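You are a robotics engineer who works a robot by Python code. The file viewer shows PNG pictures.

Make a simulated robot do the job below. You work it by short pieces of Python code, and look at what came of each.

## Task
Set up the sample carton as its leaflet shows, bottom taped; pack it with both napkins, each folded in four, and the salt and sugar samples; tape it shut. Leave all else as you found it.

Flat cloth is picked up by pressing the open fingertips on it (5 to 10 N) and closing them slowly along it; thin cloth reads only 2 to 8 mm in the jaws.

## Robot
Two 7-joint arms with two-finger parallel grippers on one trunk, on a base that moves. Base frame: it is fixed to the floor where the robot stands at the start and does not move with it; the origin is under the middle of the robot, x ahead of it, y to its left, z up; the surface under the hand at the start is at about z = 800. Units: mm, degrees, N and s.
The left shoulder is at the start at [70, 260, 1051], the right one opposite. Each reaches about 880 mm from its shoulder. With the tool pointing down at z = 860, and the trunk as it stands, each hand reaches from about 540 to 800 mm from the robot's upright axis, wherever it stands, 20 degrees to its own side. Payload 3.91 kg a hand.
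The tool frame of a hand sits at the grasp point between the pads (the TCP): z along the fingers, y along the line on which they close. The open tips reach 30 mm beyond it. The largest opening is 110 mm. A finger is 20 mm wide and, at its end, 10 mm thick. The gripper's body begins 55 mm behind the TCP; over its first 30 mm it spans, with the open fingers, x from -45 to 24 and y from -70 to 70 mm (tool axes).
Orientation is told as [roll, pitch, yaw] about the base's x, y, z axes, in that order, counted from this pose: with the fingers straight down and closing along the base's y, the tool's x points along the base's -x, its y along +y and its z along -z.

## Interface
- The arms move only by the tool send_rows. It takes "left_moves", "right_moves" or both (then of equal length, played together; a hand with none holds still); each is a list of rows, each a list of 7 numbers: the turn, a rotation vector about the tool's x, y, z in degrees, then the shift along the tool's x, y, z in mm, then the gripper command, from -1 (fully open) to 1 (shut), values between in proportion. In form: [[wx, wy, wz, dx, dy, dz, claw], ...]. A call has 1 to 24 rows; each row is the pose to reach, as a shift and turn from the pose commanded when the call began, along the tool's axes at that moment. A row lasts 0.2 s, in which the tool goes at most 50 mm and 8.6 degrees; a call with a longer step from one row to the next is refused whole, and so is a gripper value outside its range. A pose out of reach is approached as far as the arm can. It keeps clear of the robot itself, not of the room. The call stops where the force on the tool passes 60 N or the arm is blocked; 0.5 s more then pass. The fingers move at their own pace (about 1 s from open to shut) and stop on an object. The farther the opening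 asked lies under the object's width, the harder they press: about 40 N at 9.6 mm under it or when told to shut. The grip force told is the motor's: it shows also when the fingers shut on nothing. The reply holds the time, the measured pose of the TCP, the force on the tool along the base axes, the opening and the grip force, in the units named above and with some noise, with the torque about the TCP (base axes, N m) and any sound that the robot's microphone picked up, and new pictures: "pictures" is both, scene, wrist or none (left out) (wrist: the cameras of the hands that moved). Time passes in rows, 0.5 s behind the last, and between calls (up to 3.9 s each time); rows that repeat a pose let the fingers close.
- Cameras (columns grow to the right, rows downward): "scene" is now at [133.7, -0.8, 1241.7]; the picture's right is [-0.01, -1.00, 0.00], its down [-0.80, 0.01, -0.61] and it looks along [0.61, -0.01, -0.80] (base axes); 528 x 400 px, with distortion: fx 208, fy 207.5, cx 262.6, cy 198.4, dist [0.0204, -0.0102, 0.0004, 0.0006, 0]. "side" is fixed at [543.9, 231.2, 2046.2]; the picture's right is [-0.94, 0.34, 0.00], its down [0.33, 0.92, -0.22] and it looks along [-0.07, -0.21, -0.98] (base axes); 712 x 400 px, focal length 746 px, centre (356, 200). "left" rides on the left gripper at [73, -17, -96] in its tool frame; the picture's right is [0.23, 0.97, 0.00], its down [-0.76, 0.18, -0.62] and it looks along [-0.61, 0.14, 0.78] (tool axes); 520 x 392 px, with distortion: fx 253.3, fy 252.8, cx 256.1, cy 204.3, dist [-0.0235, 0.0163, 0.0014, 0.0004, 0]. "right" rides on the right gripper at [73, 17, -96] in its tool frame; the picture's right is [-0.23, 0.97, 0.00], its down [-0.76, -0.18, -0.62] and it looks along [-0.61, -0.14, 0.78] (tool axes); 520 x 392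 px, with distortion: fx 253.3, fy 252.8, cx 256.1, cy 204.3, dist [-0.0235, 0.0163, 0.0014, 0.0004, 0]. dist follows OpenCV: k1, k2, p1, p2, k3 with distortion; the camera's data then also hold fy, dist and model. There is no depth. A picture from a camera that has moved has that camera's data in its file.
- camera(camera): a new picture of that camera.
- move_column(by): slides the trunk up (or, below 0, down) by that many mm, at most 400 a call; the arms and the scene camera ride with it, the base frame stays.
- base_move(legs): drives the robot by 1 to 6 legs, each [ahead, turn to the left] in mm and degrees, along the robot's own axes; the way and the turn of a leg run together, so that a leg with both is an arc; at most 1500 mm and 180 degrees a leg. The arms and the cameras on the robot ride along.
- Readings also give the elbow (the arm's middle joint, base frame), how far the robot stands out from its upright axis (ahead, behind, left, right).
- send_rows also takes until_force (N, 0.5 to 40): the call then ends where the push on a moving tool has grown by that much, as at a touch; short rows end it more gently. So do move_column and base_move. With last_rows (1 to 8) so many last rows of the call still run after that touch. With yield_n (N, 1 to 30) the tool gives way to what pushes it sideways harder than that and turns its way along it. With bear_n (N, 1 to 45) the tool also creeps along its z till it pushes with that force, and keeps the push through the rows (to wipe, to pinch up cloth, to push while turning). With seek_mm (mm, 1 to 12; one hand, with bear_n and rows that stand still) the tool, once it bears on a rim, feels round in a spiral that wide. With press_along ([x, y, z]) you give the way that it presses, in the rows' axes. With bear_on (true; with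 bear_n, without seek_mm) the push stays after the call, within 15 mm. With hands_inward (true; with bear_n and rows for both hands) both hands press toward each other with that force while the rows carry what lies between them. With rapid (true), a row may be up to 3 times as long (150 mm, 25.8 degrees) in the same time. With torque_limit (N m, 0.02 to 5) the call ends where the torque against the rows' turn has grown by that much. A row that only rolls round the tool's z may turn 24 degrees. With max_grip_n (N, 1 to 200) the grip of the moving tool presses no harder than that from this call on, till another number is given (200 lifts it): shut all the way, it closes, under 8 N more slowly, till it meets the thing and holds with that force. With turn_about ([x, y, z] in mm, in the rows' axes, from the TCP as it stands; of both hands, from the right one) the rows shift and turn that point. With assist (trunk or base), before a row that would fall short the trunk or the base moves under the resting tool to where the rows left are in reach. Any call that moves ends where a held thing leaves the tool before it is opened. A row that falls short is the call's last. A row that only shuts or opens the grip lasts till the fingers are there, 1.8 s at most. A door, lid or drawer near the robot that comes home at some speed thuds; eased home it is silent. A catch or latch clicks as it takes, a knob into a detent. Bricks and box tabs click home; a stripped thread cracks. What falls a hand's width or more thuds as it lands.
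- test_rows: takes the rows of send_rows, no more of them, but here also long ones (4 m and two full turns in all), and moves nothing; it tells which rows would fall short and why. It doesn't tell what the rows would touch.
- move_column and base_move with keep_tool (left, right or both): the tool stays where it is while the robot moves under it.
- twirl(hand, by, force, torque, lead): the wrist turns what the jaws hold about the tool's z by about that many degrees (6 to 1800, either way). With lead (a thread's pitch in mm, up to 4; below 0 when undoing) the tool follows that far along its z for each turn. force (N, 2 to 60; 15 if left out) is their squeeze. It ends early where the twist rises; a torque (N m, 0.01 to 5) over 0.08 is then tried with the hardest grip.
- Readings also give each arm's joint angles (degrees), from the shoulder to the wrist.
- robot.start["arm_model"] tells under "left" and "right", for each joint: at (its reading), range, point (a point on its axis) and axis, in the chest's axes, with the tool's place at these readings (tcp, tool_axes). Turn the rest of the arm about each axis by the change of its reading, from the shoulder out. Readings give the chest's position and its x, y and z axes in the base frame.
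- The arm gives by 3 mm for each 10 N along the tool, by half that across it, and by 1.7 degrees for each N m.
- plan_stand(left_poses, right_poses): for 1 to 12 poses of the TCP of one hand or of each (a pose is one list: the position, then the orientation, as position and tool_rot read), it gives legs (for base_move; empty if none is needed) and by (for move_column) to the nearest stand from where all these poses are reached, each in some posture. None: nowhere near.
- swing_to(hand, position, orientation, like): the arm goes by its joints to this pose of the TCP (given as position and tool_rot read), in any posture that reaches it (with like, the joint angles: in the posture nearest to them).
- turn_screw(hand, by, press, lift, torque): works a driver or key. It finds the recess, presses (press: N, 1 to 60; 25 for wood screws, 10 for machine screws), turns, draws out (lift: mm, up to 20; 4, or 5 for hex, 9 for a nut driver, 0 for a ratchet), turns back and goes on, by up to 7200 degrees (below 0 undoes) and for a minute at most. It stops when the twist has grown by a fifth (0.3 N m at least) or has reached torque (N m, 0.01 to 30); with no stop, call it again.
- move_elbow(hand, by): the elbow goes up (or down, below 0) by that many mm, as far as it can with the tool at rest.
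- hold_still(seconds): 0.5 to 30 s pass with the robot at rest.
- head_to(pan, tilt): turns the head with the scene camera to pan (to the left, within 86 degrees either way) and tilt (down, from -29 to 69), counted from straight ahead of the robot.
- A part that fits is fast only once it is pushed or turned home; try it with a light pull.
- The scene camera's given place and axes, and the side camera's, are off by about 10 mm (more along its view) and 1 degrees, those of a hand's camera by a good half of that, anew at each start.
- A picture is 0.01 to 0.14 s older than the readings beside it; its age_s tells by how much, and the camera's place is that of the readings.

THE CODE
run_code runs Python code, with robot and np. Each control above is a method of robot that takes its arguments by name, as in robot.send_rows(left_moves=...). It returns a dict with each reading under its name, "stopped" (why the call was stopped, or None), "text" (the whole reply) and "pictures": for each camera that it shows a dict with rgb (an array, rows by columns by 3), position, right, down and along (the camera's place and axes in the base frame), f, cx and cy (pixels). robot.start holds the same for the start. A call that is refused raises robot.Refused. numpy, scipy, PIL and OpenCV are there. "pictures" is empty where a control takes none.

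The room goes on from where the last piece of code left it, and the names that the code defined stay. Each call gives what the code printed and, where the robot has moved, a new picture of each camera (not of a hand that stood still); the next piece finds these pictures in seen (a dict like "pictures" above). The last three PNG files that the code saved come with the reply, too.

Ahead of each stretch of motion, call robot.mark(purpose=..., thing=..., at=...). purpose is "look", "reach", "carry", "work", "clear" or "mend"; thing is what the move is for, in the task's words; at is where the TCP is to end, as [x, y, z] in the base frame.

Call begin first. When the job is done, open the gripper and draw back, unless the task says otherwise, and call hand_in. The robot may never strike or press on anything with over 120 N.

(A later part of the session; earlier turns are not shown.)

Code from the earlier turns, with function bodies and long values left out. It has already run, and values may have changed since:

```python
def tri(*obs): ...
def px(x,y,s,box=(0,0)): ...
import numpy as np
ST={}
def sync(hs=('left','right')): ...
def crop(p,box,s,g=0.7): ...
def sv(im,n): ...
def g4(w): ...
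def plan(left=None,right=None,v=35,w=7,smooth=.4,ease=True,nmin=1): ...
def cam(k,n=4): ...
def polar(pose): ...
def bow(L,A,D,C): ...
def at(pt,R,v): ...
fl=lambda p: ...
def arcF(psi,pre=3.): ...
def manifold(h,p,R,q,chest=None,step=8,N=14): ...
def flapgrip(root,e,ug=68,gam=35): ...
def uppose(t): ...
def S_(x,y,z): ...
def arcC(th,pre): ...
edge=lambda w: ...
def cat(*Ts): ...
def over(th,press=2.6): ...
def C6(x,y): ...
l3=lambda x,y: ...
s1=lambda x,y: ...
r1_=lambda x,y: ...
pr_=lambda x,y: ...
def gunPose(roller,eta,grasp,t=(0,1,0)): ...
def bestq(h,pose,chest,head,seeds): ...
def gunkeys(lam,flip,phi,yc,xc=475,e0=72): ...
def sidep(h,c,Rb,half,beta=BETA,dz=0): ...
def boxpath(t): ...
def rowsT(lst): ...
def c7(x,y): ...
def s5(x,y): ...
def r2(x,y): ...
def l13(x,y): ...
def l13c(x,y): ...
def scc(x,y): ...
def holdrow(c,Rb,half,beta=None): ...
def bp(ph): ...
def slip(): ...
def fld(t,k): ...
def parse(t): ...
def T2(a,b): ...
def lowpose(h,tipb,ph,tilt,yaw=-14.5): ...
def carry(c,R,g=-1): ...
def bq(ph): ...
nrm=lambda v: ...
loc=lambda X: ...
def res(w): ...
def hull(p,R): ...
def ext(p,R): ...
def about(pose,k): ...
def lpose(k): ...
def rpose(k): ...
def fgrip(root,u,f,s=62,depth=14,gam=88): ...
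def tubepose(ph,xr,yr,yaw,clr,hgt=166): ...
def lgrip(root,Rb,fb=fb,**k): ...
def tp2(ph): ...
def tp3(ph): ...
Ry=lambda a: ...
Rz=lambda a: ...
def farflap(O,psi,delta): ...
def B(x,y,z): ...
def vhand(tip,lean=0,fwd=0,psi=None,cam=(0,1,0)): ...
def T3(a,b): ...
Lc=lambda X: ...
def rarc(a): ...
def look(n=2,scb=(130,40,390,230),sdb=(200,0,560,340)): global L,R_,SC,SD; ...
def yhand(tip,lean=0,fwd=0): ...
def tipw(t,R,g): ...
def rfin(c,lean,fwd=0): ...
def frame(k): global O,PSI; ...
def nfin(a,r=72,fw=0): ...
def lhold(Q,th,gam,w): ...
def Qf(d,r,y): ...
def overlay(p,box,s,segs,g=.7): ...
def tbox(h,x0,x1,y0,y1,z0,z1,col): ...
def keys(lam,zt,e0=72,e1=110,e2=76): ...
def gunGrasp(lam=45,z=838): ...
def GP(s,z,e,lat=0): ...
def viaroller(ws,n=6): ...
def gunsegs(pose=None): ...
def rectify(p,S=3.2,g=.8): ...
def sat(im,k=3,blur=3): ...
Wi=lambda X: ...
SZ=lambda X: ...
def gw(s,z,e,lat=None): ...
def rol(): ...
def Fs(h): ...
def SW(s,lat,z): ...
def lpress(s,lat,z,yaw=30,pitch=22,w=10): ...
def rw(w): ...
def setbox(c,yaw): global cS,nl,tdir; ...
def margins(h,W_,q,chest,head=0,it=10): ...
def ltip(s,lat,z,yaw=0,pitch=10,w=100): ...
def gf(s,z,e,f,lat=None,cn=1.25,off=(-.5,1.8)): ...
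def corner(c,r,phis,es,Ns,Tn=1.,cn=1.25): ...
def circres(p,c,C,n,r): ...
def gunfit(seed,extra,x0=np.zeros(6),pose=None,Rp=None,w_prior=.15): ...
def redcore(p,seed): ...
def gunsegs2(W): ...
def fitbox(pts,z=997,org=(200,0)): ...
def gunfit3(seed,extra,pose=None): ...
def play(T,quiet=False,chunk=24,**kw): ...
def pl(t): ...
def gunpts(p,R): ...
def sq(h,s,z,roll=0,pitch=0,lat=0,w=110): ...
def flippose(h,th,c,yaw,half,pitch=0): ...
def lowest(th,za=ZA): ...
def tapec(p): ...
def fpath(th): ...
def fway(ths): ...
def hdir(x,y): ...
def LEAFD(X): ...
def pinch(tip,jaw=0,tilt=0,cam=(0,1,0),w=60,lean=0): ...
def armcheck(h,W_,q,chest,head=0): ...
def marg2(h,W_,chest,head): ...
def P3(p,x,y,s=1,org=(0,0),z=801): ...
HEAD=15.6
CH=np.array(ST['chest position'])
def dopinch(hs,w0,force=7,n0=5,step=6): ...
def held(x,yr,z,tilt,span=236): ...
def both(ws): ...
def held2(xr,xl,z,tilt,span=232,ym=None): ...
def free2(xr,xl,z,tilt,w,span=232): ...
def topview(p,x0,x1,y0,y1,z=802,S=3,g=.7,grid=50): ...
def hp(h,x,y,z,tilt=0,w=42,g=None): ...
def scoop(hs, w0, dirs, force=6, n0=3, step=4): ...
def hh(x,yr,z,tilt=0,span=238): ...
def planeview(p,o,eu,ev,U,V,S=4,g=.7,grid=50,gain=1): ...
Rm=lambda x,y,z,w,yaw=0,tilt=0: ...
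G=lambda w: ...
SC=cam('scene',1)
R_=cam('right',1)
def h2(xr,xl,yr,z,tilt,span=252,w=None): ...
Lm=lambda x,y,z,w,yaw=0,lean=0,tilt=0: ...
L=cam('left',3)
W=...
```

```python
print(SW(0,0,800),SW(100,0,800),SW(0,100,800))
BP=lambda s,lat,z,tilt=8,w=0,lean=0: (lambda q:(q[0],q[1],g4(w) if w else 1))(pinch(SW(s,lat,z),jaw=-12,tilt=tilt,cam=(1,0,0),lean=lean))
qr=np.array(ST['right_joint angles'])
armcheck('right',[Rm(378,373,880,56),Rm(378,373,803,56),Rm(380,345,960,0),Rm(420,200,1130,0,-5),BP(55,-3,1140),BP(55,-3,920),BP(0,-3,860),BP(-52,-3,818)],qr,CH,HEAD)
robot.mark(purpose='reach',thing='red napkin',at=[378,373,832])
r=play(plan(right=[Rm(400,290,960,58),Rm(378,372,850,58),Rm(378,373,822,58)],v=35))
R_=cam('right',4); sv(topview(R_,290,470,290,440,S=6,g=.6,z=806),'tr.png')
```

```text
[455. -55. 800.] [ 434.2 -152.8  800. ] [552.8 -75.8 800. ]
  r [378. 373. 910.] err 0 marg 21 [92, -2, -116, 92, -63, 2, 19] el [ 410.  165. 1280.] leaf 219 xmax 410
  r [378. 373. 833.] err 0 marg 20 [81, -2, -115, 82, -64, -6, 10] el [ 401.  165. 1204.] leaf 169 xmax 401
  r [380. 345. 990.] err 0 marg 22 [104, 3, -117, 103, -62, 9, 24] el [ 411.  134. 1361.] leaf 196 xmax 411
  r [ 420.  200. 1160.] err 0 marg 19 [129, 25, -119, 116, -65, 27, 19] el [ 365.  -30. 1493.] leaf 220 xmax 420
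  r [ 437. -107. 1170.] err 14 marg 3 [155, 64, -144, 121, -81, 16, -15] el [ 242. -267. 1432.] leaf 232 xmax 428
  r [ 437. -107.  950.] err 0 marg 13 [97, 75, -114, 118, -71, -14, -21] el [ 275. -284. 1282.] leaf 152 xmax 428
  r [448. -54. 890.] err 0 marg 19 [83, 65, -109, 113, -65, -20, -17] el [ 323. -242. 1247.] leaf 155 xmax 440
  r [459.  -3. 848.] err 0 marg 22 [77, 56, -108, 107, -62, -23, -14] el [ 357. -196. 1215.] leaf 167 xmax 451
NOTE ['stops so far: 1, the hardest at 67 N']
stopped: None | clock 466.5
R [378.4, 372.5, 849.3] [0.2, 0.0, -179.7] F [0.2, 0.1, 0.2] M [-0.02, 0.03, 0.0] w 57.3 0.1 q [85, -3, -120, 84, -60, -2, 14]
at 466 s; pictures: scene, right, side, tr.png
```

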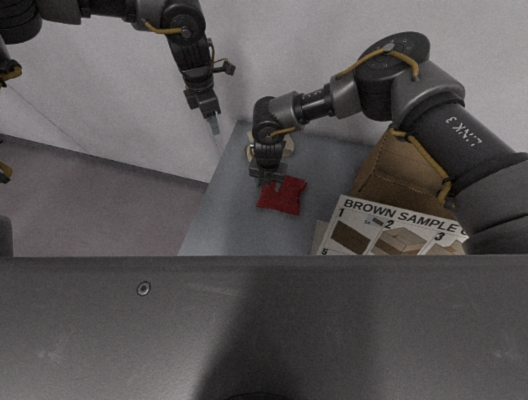

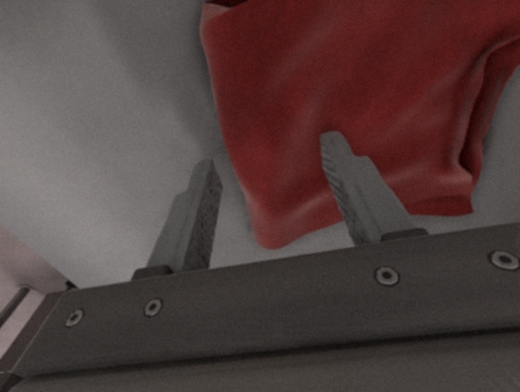

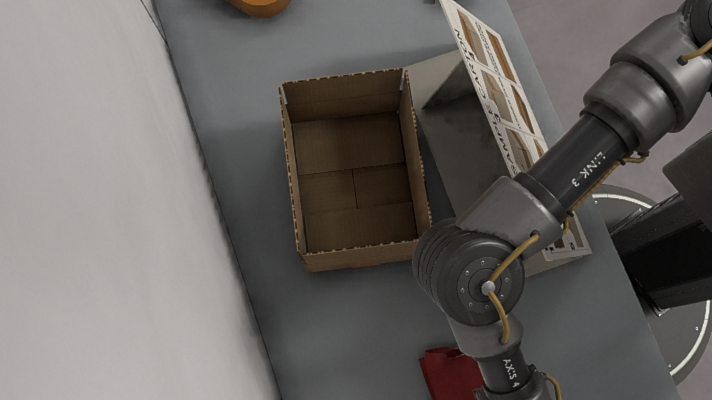

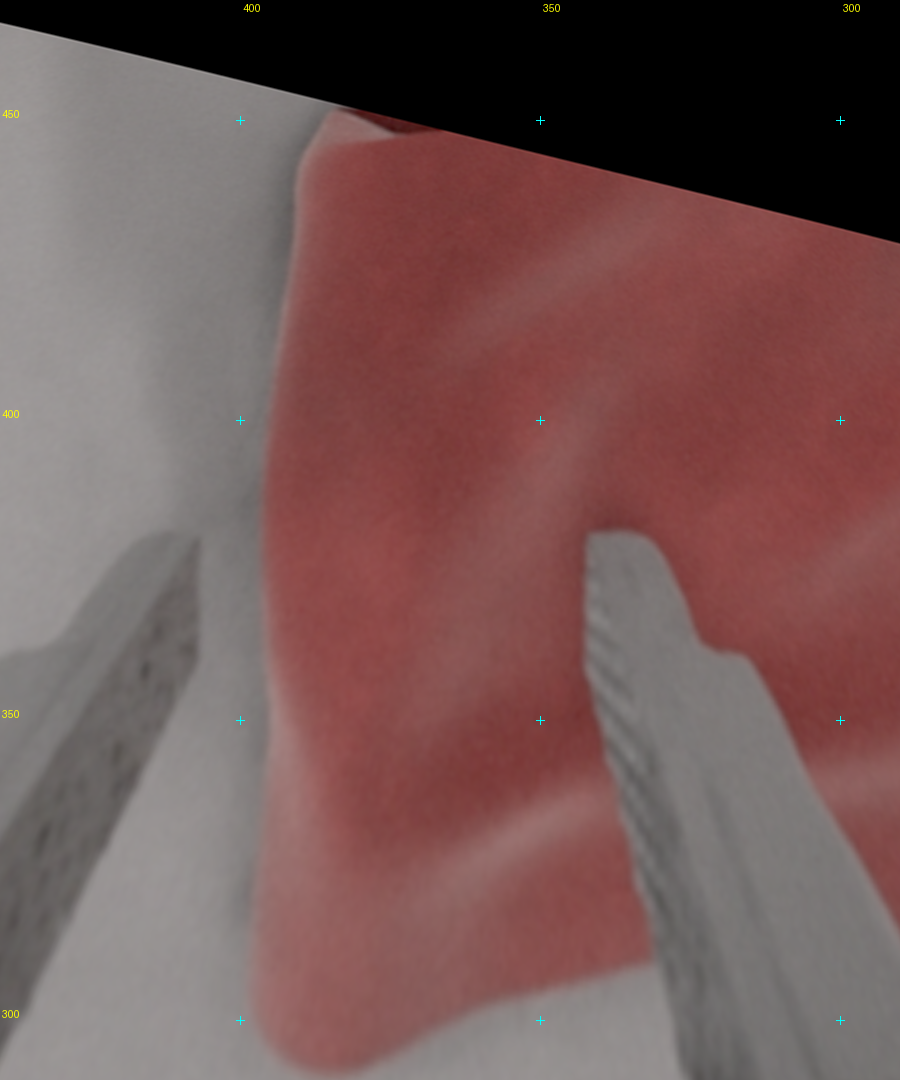

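```python
r=play(plan(right=[pinch((378,373,808),cam=(1,0,0),w=58,lean=-2)],v=15))
robot.mark(purpose='work',thing='red napkin',at=[378,346,833])
r=scoop(['right'],58,{'right':(0,-1,0)},force=7)
sync(['right'])
R_=cam('right',3); sv(crop(R_,(60,0,460,300),3.5,.6),'r0.png')
robot.mark(purpose='carry',thing='red napkin',at=[380,300,985])
r=play(plan(right=[G(Rm(378,340,840,0)),G(Rm(378,315,900,0)),G(Rm(382,290,960,0,-2))],v=20))
look(scb=(190,110,340,230))
sv(crop(SC,(200,110,350,230),9),'sc.png'); sv(crop(R_,(60,0,460,300),3.5,.6),'r.png')
```

```text
NOTE ['stops so far: 1, the hardest at 67 N']
stopped: None | clock 467.1
R [378.1, 373.1, 835.7] [2.0, 0.0, -179.7] F [0.3, -0.1, 0.4] M [0.0, 0.02, 0.0] w 57.3 0.0 q [84, -5, -121, 81, -61, -1, 12]
NOTE ['left_mean force: [0.72, 0.6, 0.06]', 'right_mean force: [-0.03, 0.9, 7.01]', 'stops so far: 1, the hardest at 67 N']
stopped: None | clock 471.2
R [378.1, 346.2, 832.2] [1.9, 0.1, 179.9] F [0.5, 1.4, 5.7] M [0.01, 0.05, 0.0] w 8.3 39.7 q [83, -1, -121, 86, -60, -4, 13]
NOTE ['stops so far: 1, the hardest at 67 N']
stopped: None | clock 473.7
R [383.0, 289.6, 987.5] [-0.1, 0.0, 178.4] F [0.1, 0.3, 0.0] M [-0.03, 0.03, 0.01] w 7.8 38.9 q [100, 12, -112, 110, -68, 2, 24]
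at 475 s; pictures: scene, right, side, sd.png, sc.png, r.png
```

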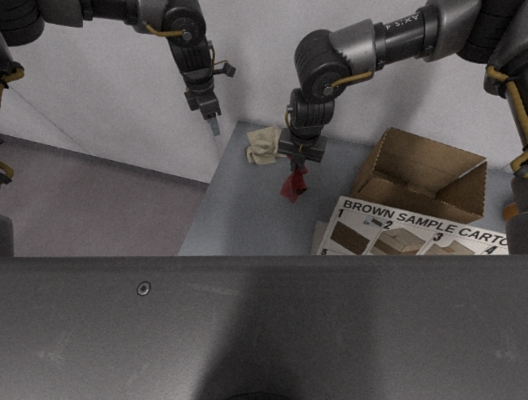

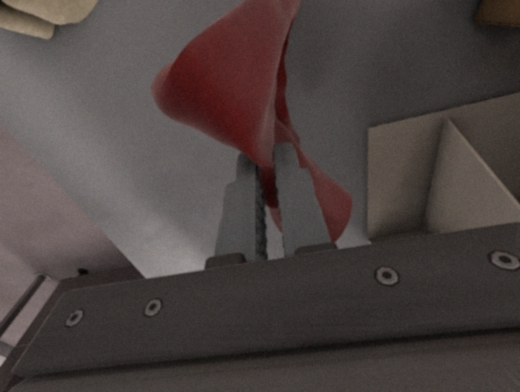

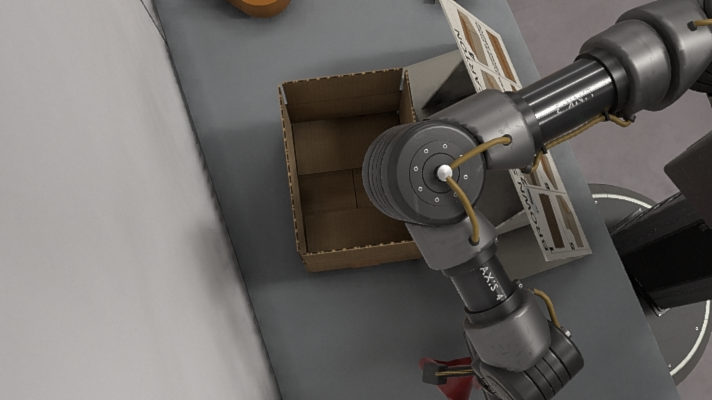

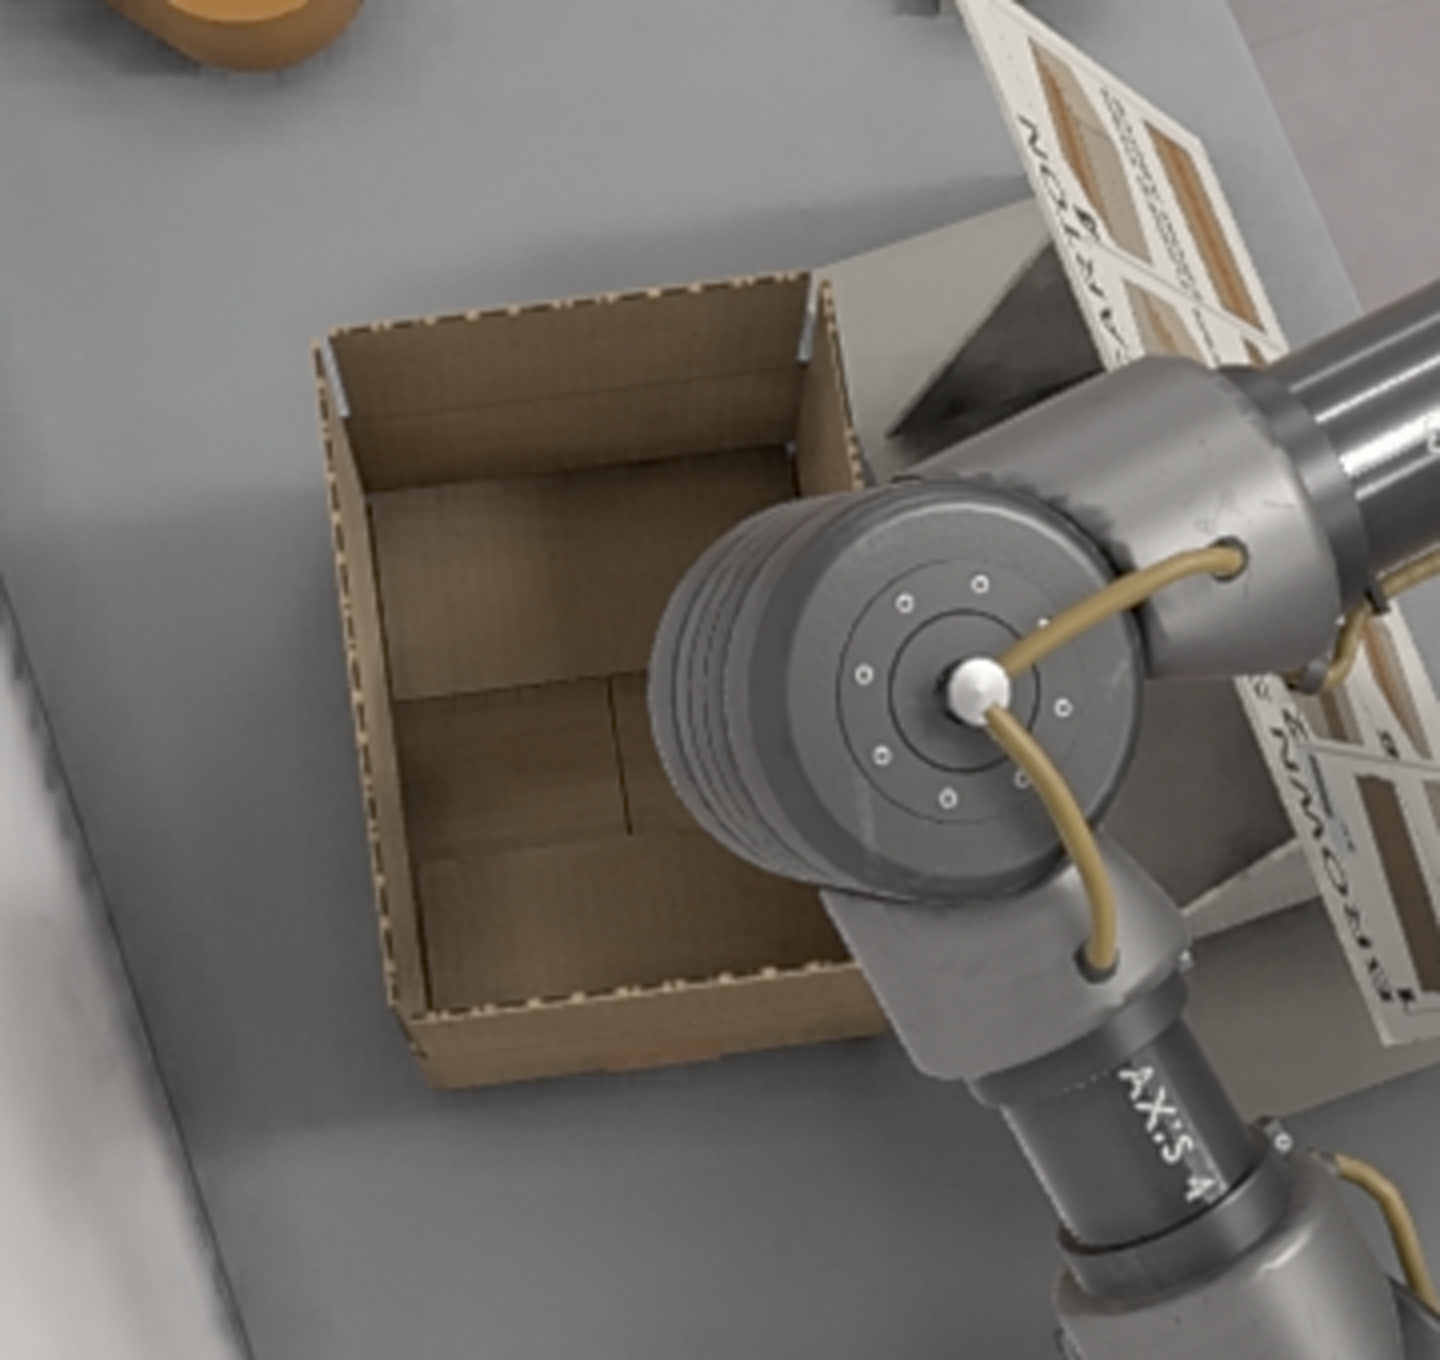

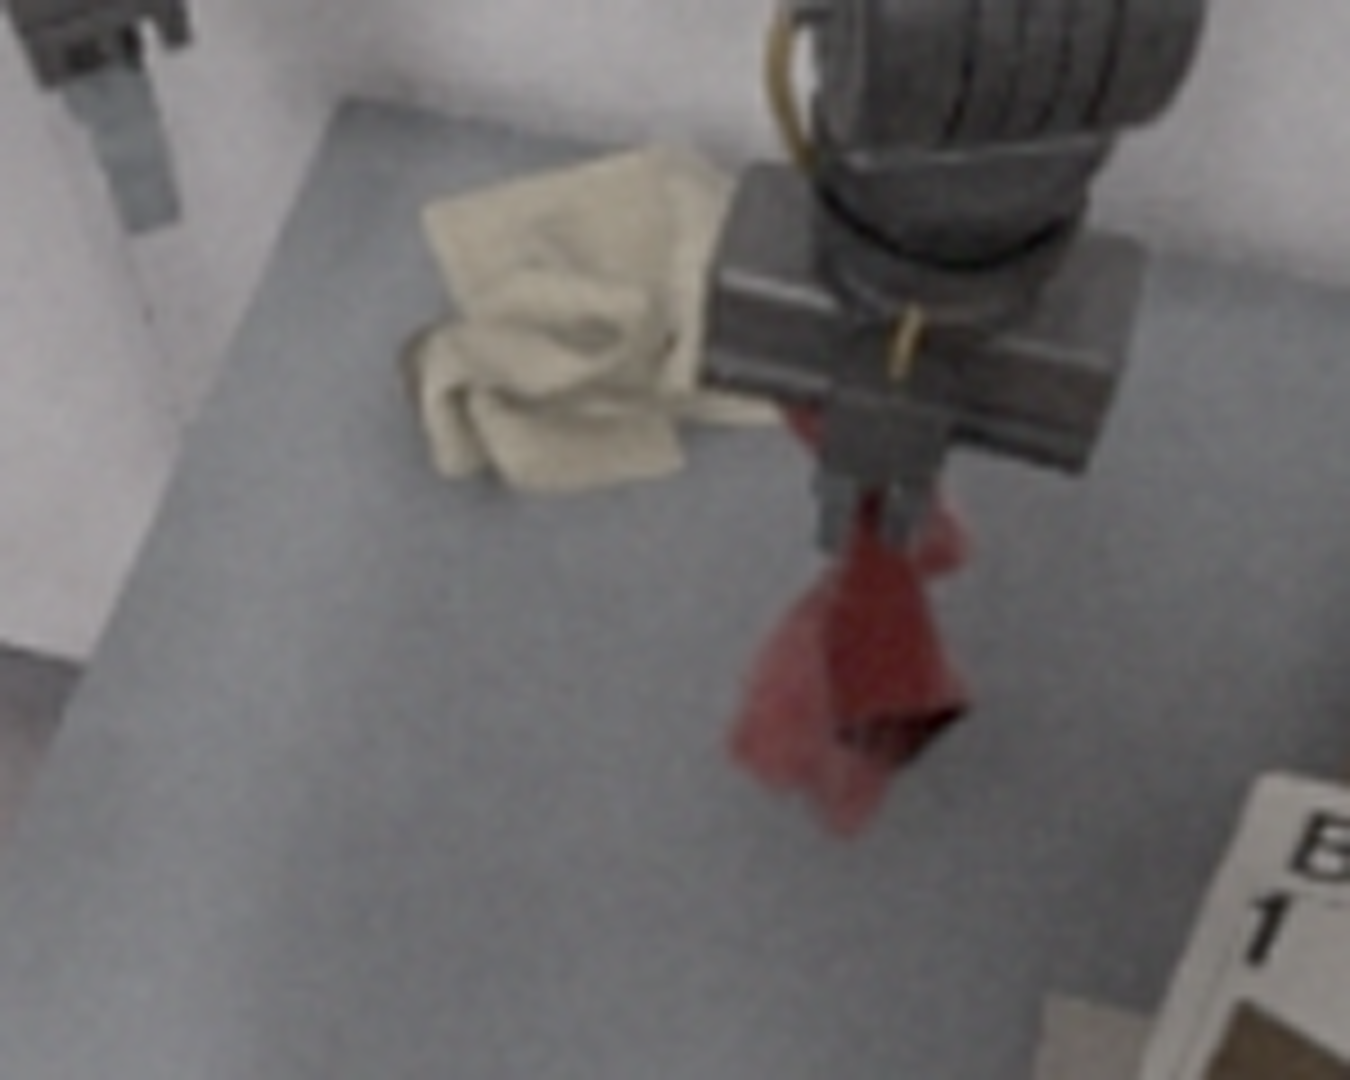

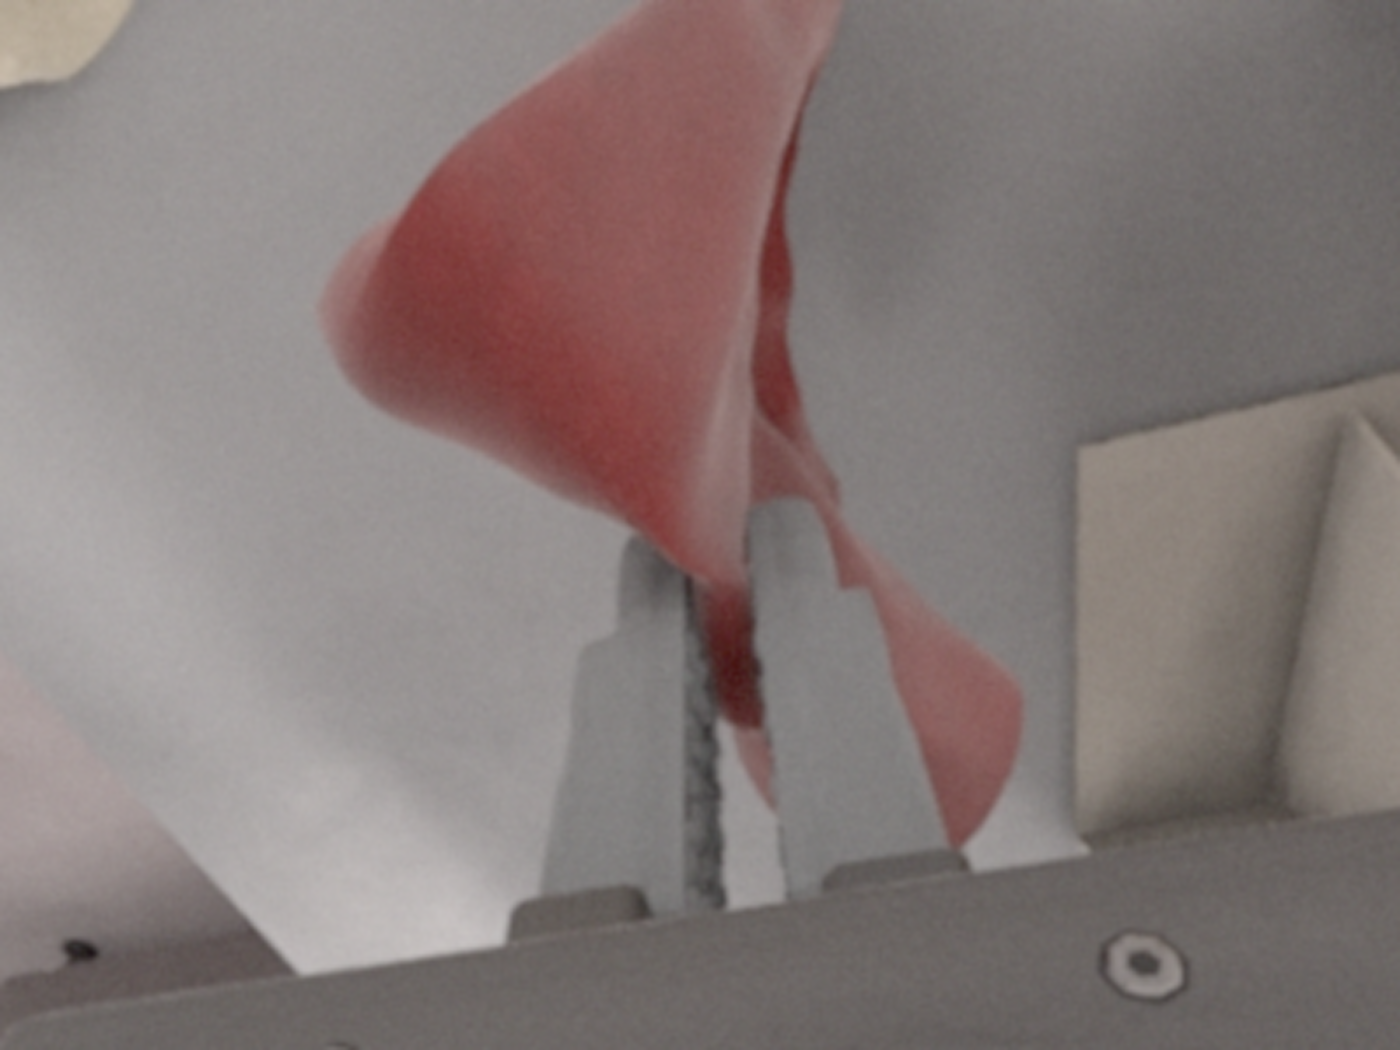

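```python
qr=np.array(ST['right_joint angles'])
W=[G(Rm(400,250,1070,0,-4)),G(Rm(450,140,1135,0,-9,4)),BP(-70,-3,1135),BP(-15,-3,1105),BP(30,-3,1040),BP(52,-3,960),BP(52,-3,925)]
armcheck('right',W,qr,CH,HEAD)
print(ST['trunk travel left (down, up)'])
SC=cam('scene',3); SD=cam('side',3); L=cam('left',3)
sv(crop(SD,(400,330,520,400),10),'sd.png'); sv(crop(L,(260,0,520,200),5),'l.png')
import shutil; shutil.copy('r0.png','r1.png')
```

```text
r [ 400.  250. 1100.] err 0 marg 22 [121, 18, -117, 116, -62, 19, 26] el [ 392.   26. 1456.] leaf 177 xmax 400
  r [ 448.  140. 1165.] err 0 marg 16 [132, 33, -123, 118, -68, 23, 15] el [ 353.  -79. 1491.] leaf 240 xmax 444
  r [ 463.   15. 1165.] err 0 marg 10 [139, 49, -131, 121, -74, 17, 2] el [ 310. -183. 1468.] leaf 247 xmax 454
  r [ 451.  -39. 1135.] err 0 marg 7 [140, 58, -134, 124, -77, 12, -4] el [ 290. -230. 1433.] leaf 219 xmax 443
  r [ 442.  -83. 1070.] err 0 marg 6 [131, 69, -132, 124, -78, 2, -11] el [ 277. -269. 1369.] leaf 179 xmax 434
  r [ 437. -104.  990.] err 0 marg 9 [110, 74, -121, 121, -75, -9, -18] el [ 273. -284. 1308.] leaf 158 xmax 429
  r [ 437. -104.  955.] err 0 marg 13 [99, 74, -115, 118, -71, -13, -20] el [ 277. -282. 1286.] leaf 153 xmax 429
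[-793.0, 147.0]
at 475 s; pictures: sd.png, l.png, r1.png
```

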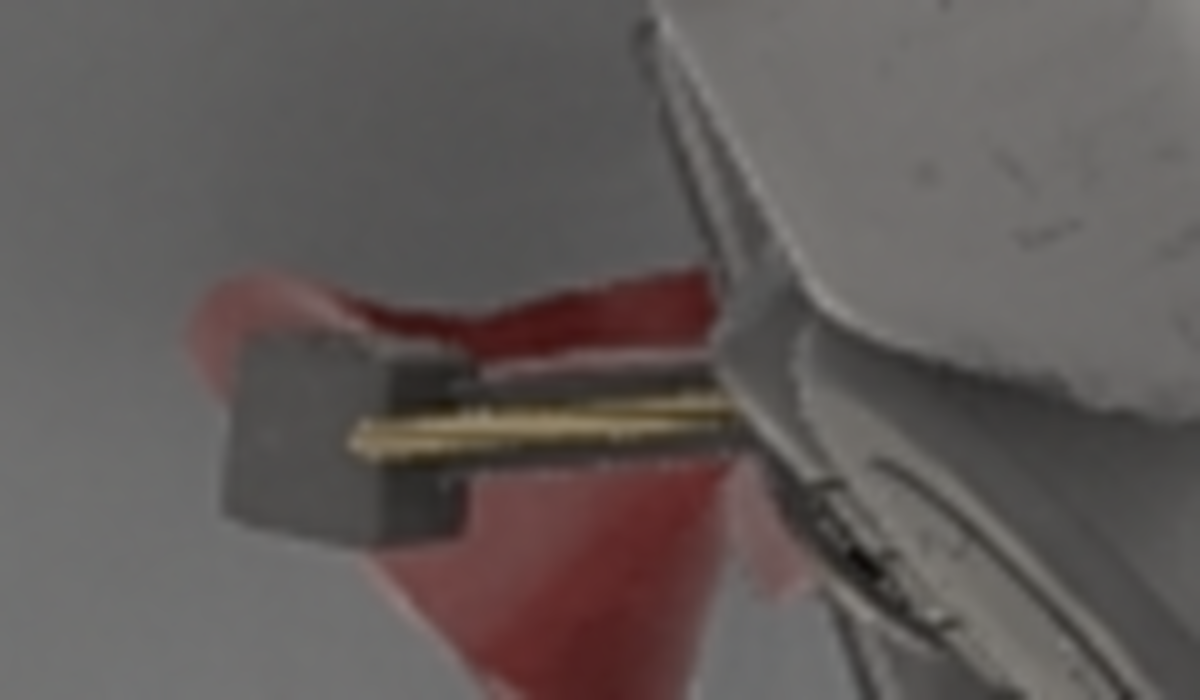

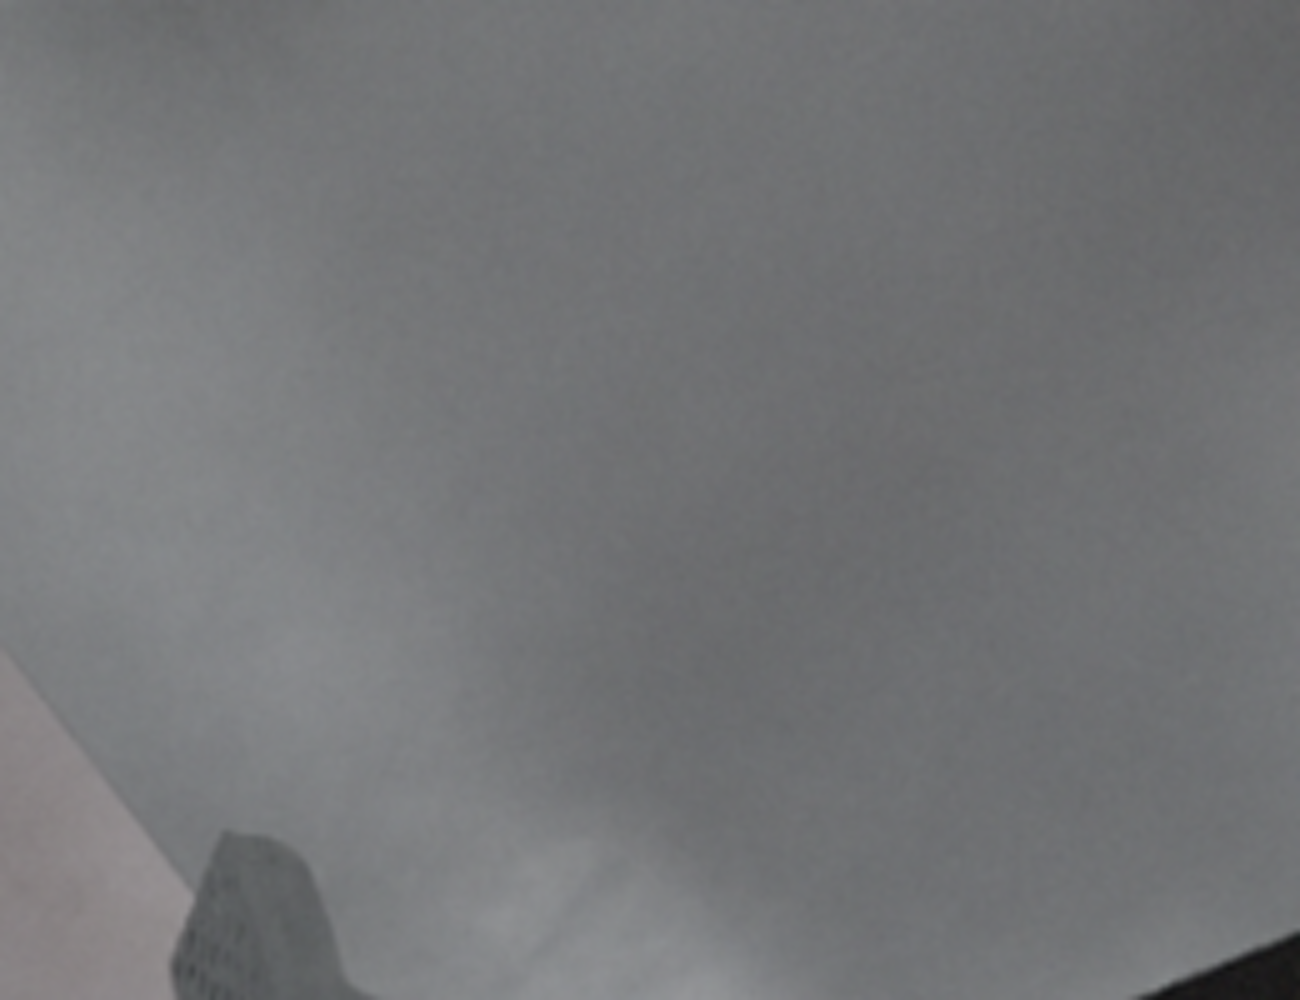

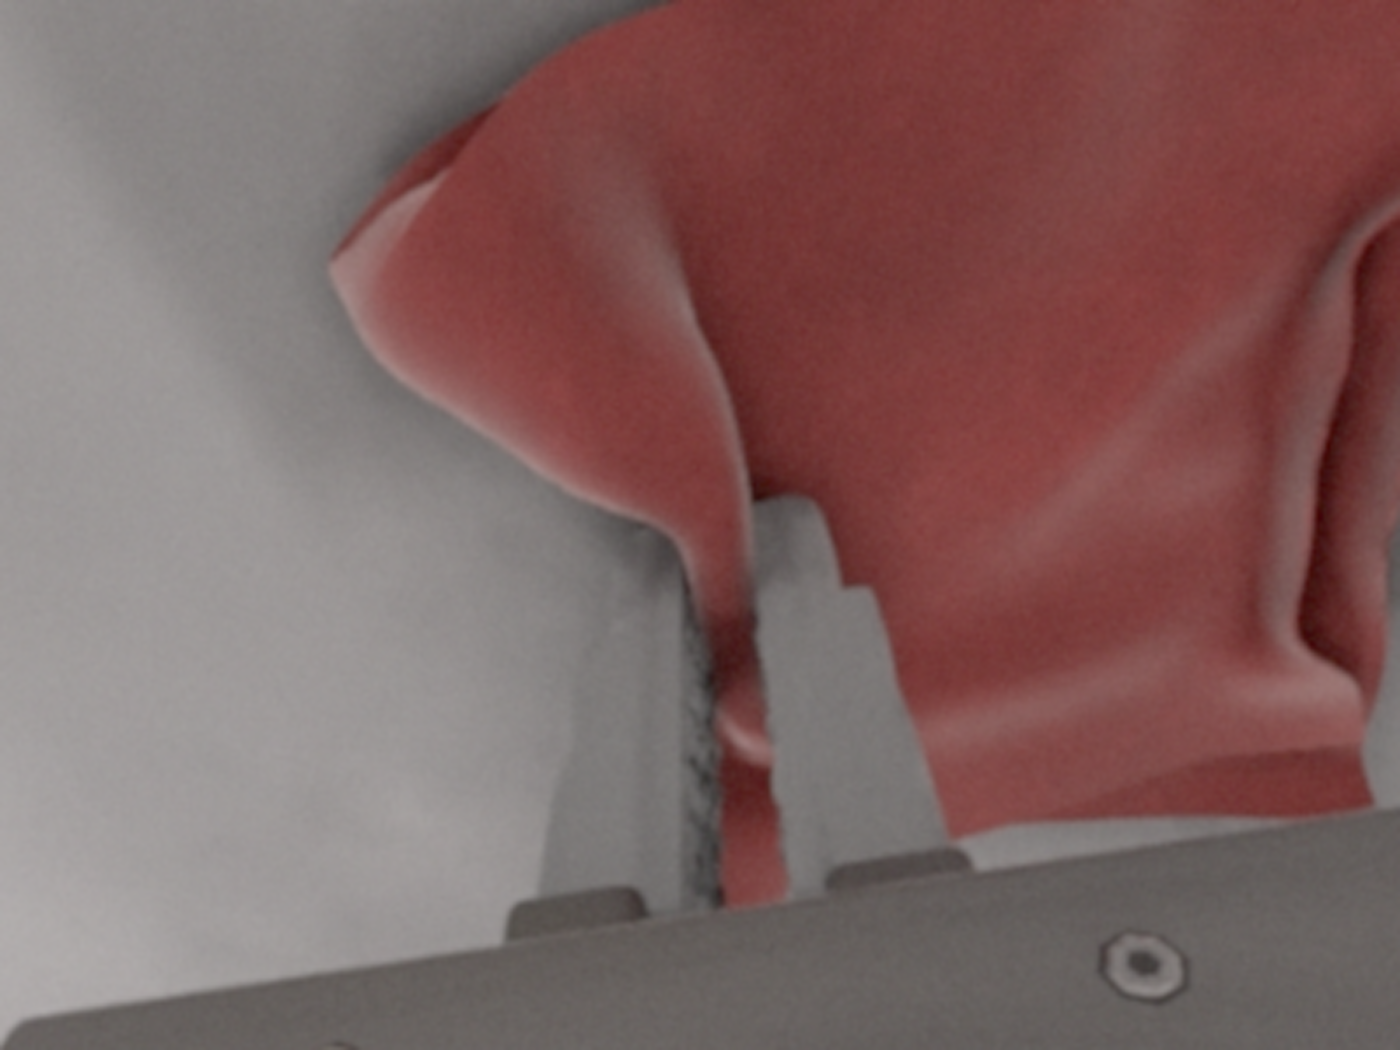

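```python
robot.mark(purpose='carry',thing='red napkin',at=fl(BP(-25,-3,1125)[0]))
r=play(plan(right=[G(Rm(400,255,1075,0,-4)),G(Rm(450,145,1145,0,-9,4)),BP(-75,-3,1143),BP(-25,-3,1125)],v=28))
look(scb=(320,60,500,240))
sv(crop(SC,(330,60,500,230),7),'sc.png'); sv(crop(R_,(0,0,520,300),3,.6),'r.png')
```

```text
NOTE ['stops so far: 1, the hardest at 67 N']
stopped: None | clock 478.4
R [455.9, -29.0, 1152.2] [0.3, 7.7, 168.5] F [0.1, -0.2, 0.0] M [0.03, 0.03, 0.0] w 7.8 38.9 q [139, 56, -131, 122, -78, 15, -4]
at 479 s; pictures: scene, right, side, sd.png, sc.png, r.png
```

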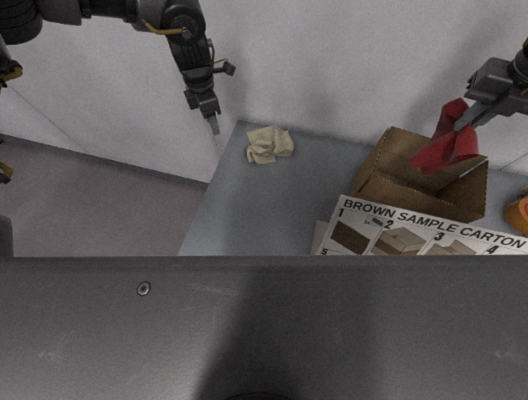

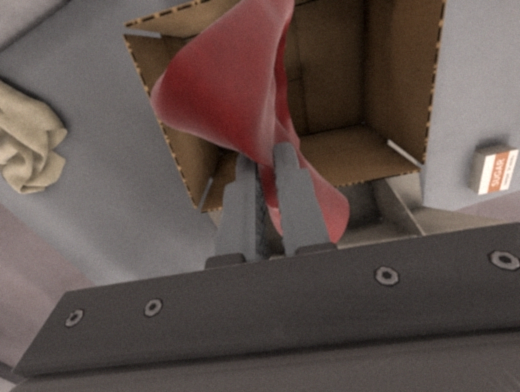

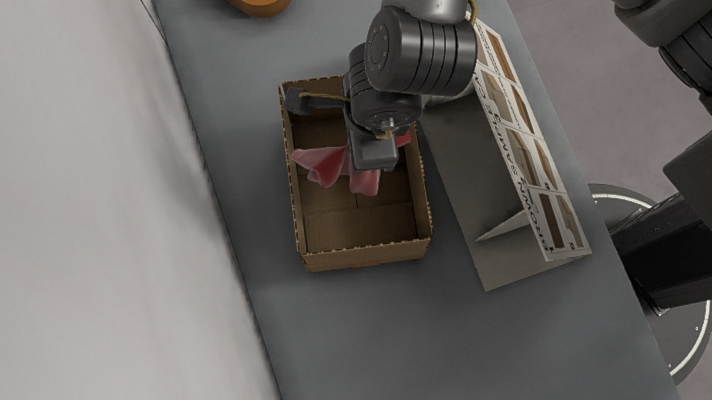

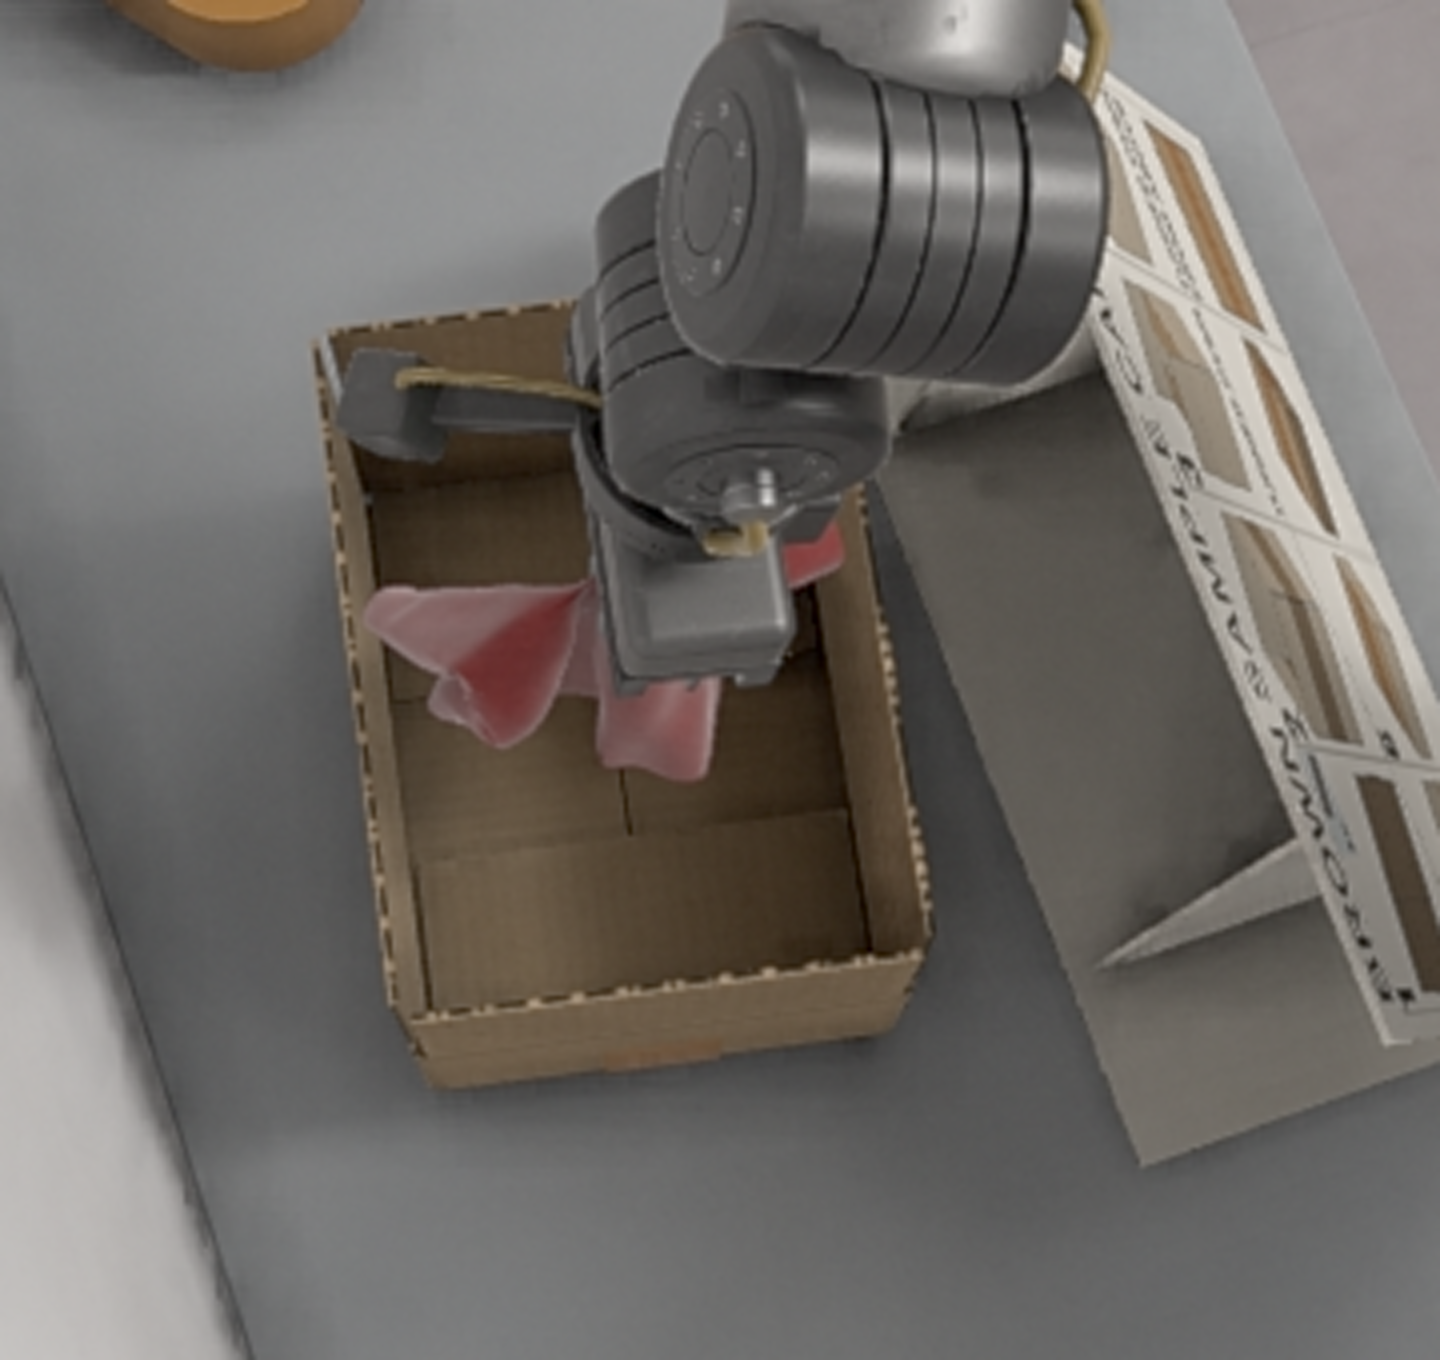

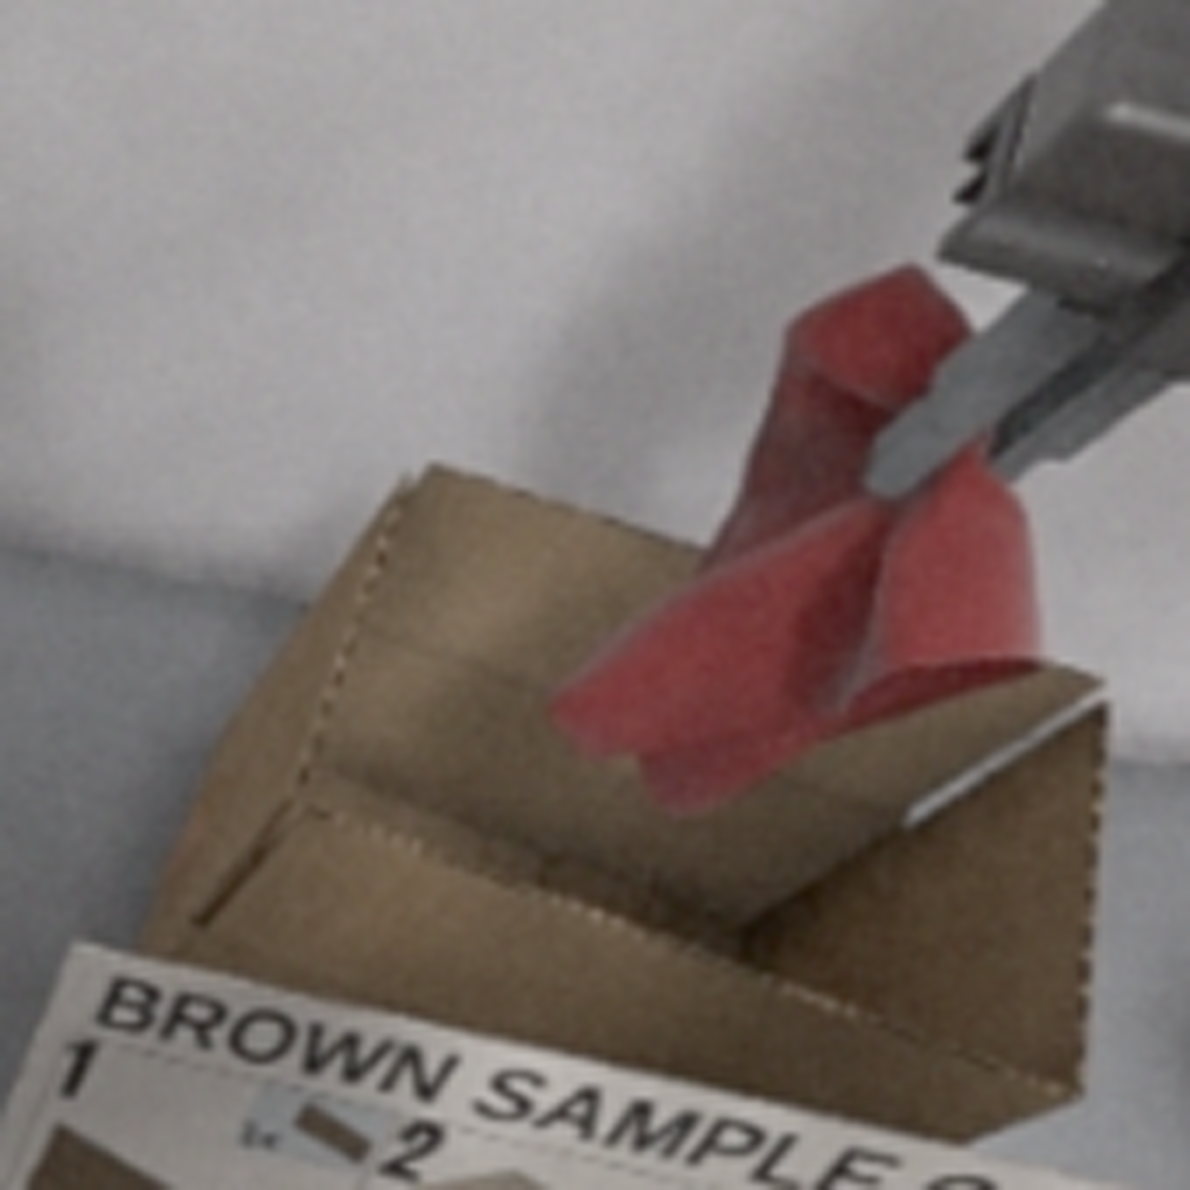

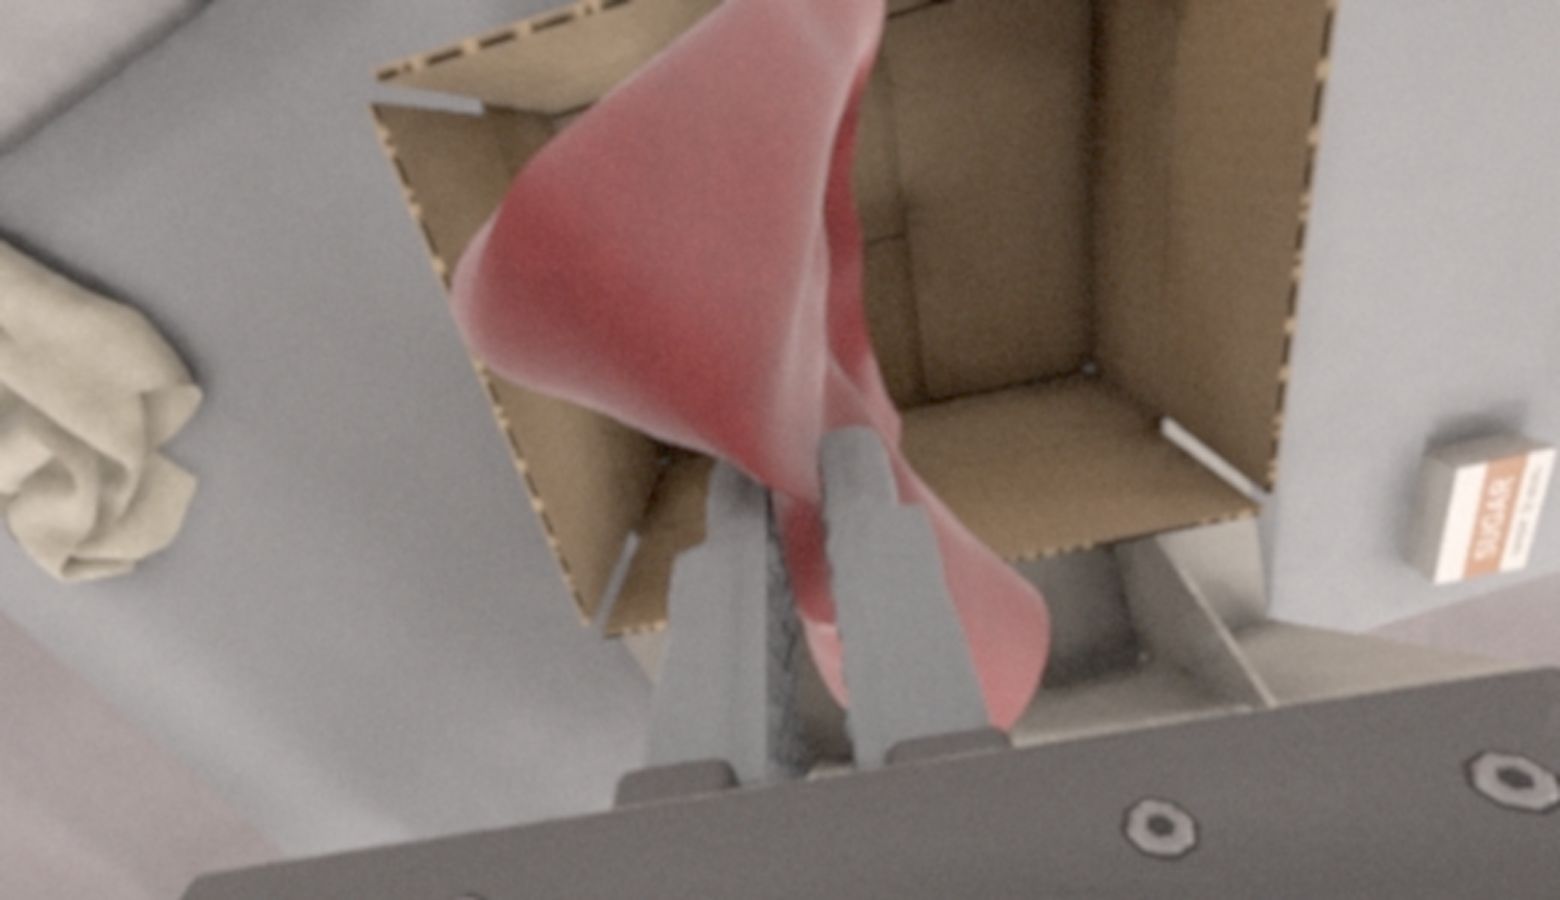

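```python
def sl(X): d=np.array(X)-SW(0,0,0); return round(float(d@(SW(1,0,0)-SW(0,0,0))),1),round(float(d@(SW(0,1,0)-SW(0,0,0))),1),round(float(X[2]),1)
for nm,a,b in [('near lobe bottom',(700,778),(552,712)),('near fold end',(842,545),(1040,660)),('far fold corner',(503,745),(790,335)),('far tip',(365,612),(912,265))]:
    X,e=tri((SD,*px(*a,4,(200,0))),(SC,*px(*b,7,(330,60)))); print(nm,X,e,sl(X))
for z in (1020,1070,1120): print(z,sl(P3(SD,365,612,4,(200,0),z)),sl(P3(SD,842,545,4,(200,0),z)))
```

```text
near lobe bottom [ 445.5    9.4 1007. ] [0.4, 0.4] (-61.0, -22.7, 1007.0)
near fold end [ 382.8  -29.2 1133.8] [11.0, 11.0] (-10.2, -76.0, 1133.8)
far fold corner [ 512.     3.5 1123.6] [0.2, 0.2] (-69.1, 43.6, 1123.6)
far tip [ 543.1  -40.9 1132.7] [9.8, 9.8] (-32.1, 83.2, 1132.7)
1020 (12.6, 88.5, 1020.0) (14.0, -84.7, 1020.0)
1070 (-2.7, 85.5, 1070.0) (-1.4, -79.3, 1070.0)
1120 (-18.2, 82.5, 1120.0) (-16.9, -73.9, 1120.0)
at 479 s; pictures: none, as the robot has not moved
```

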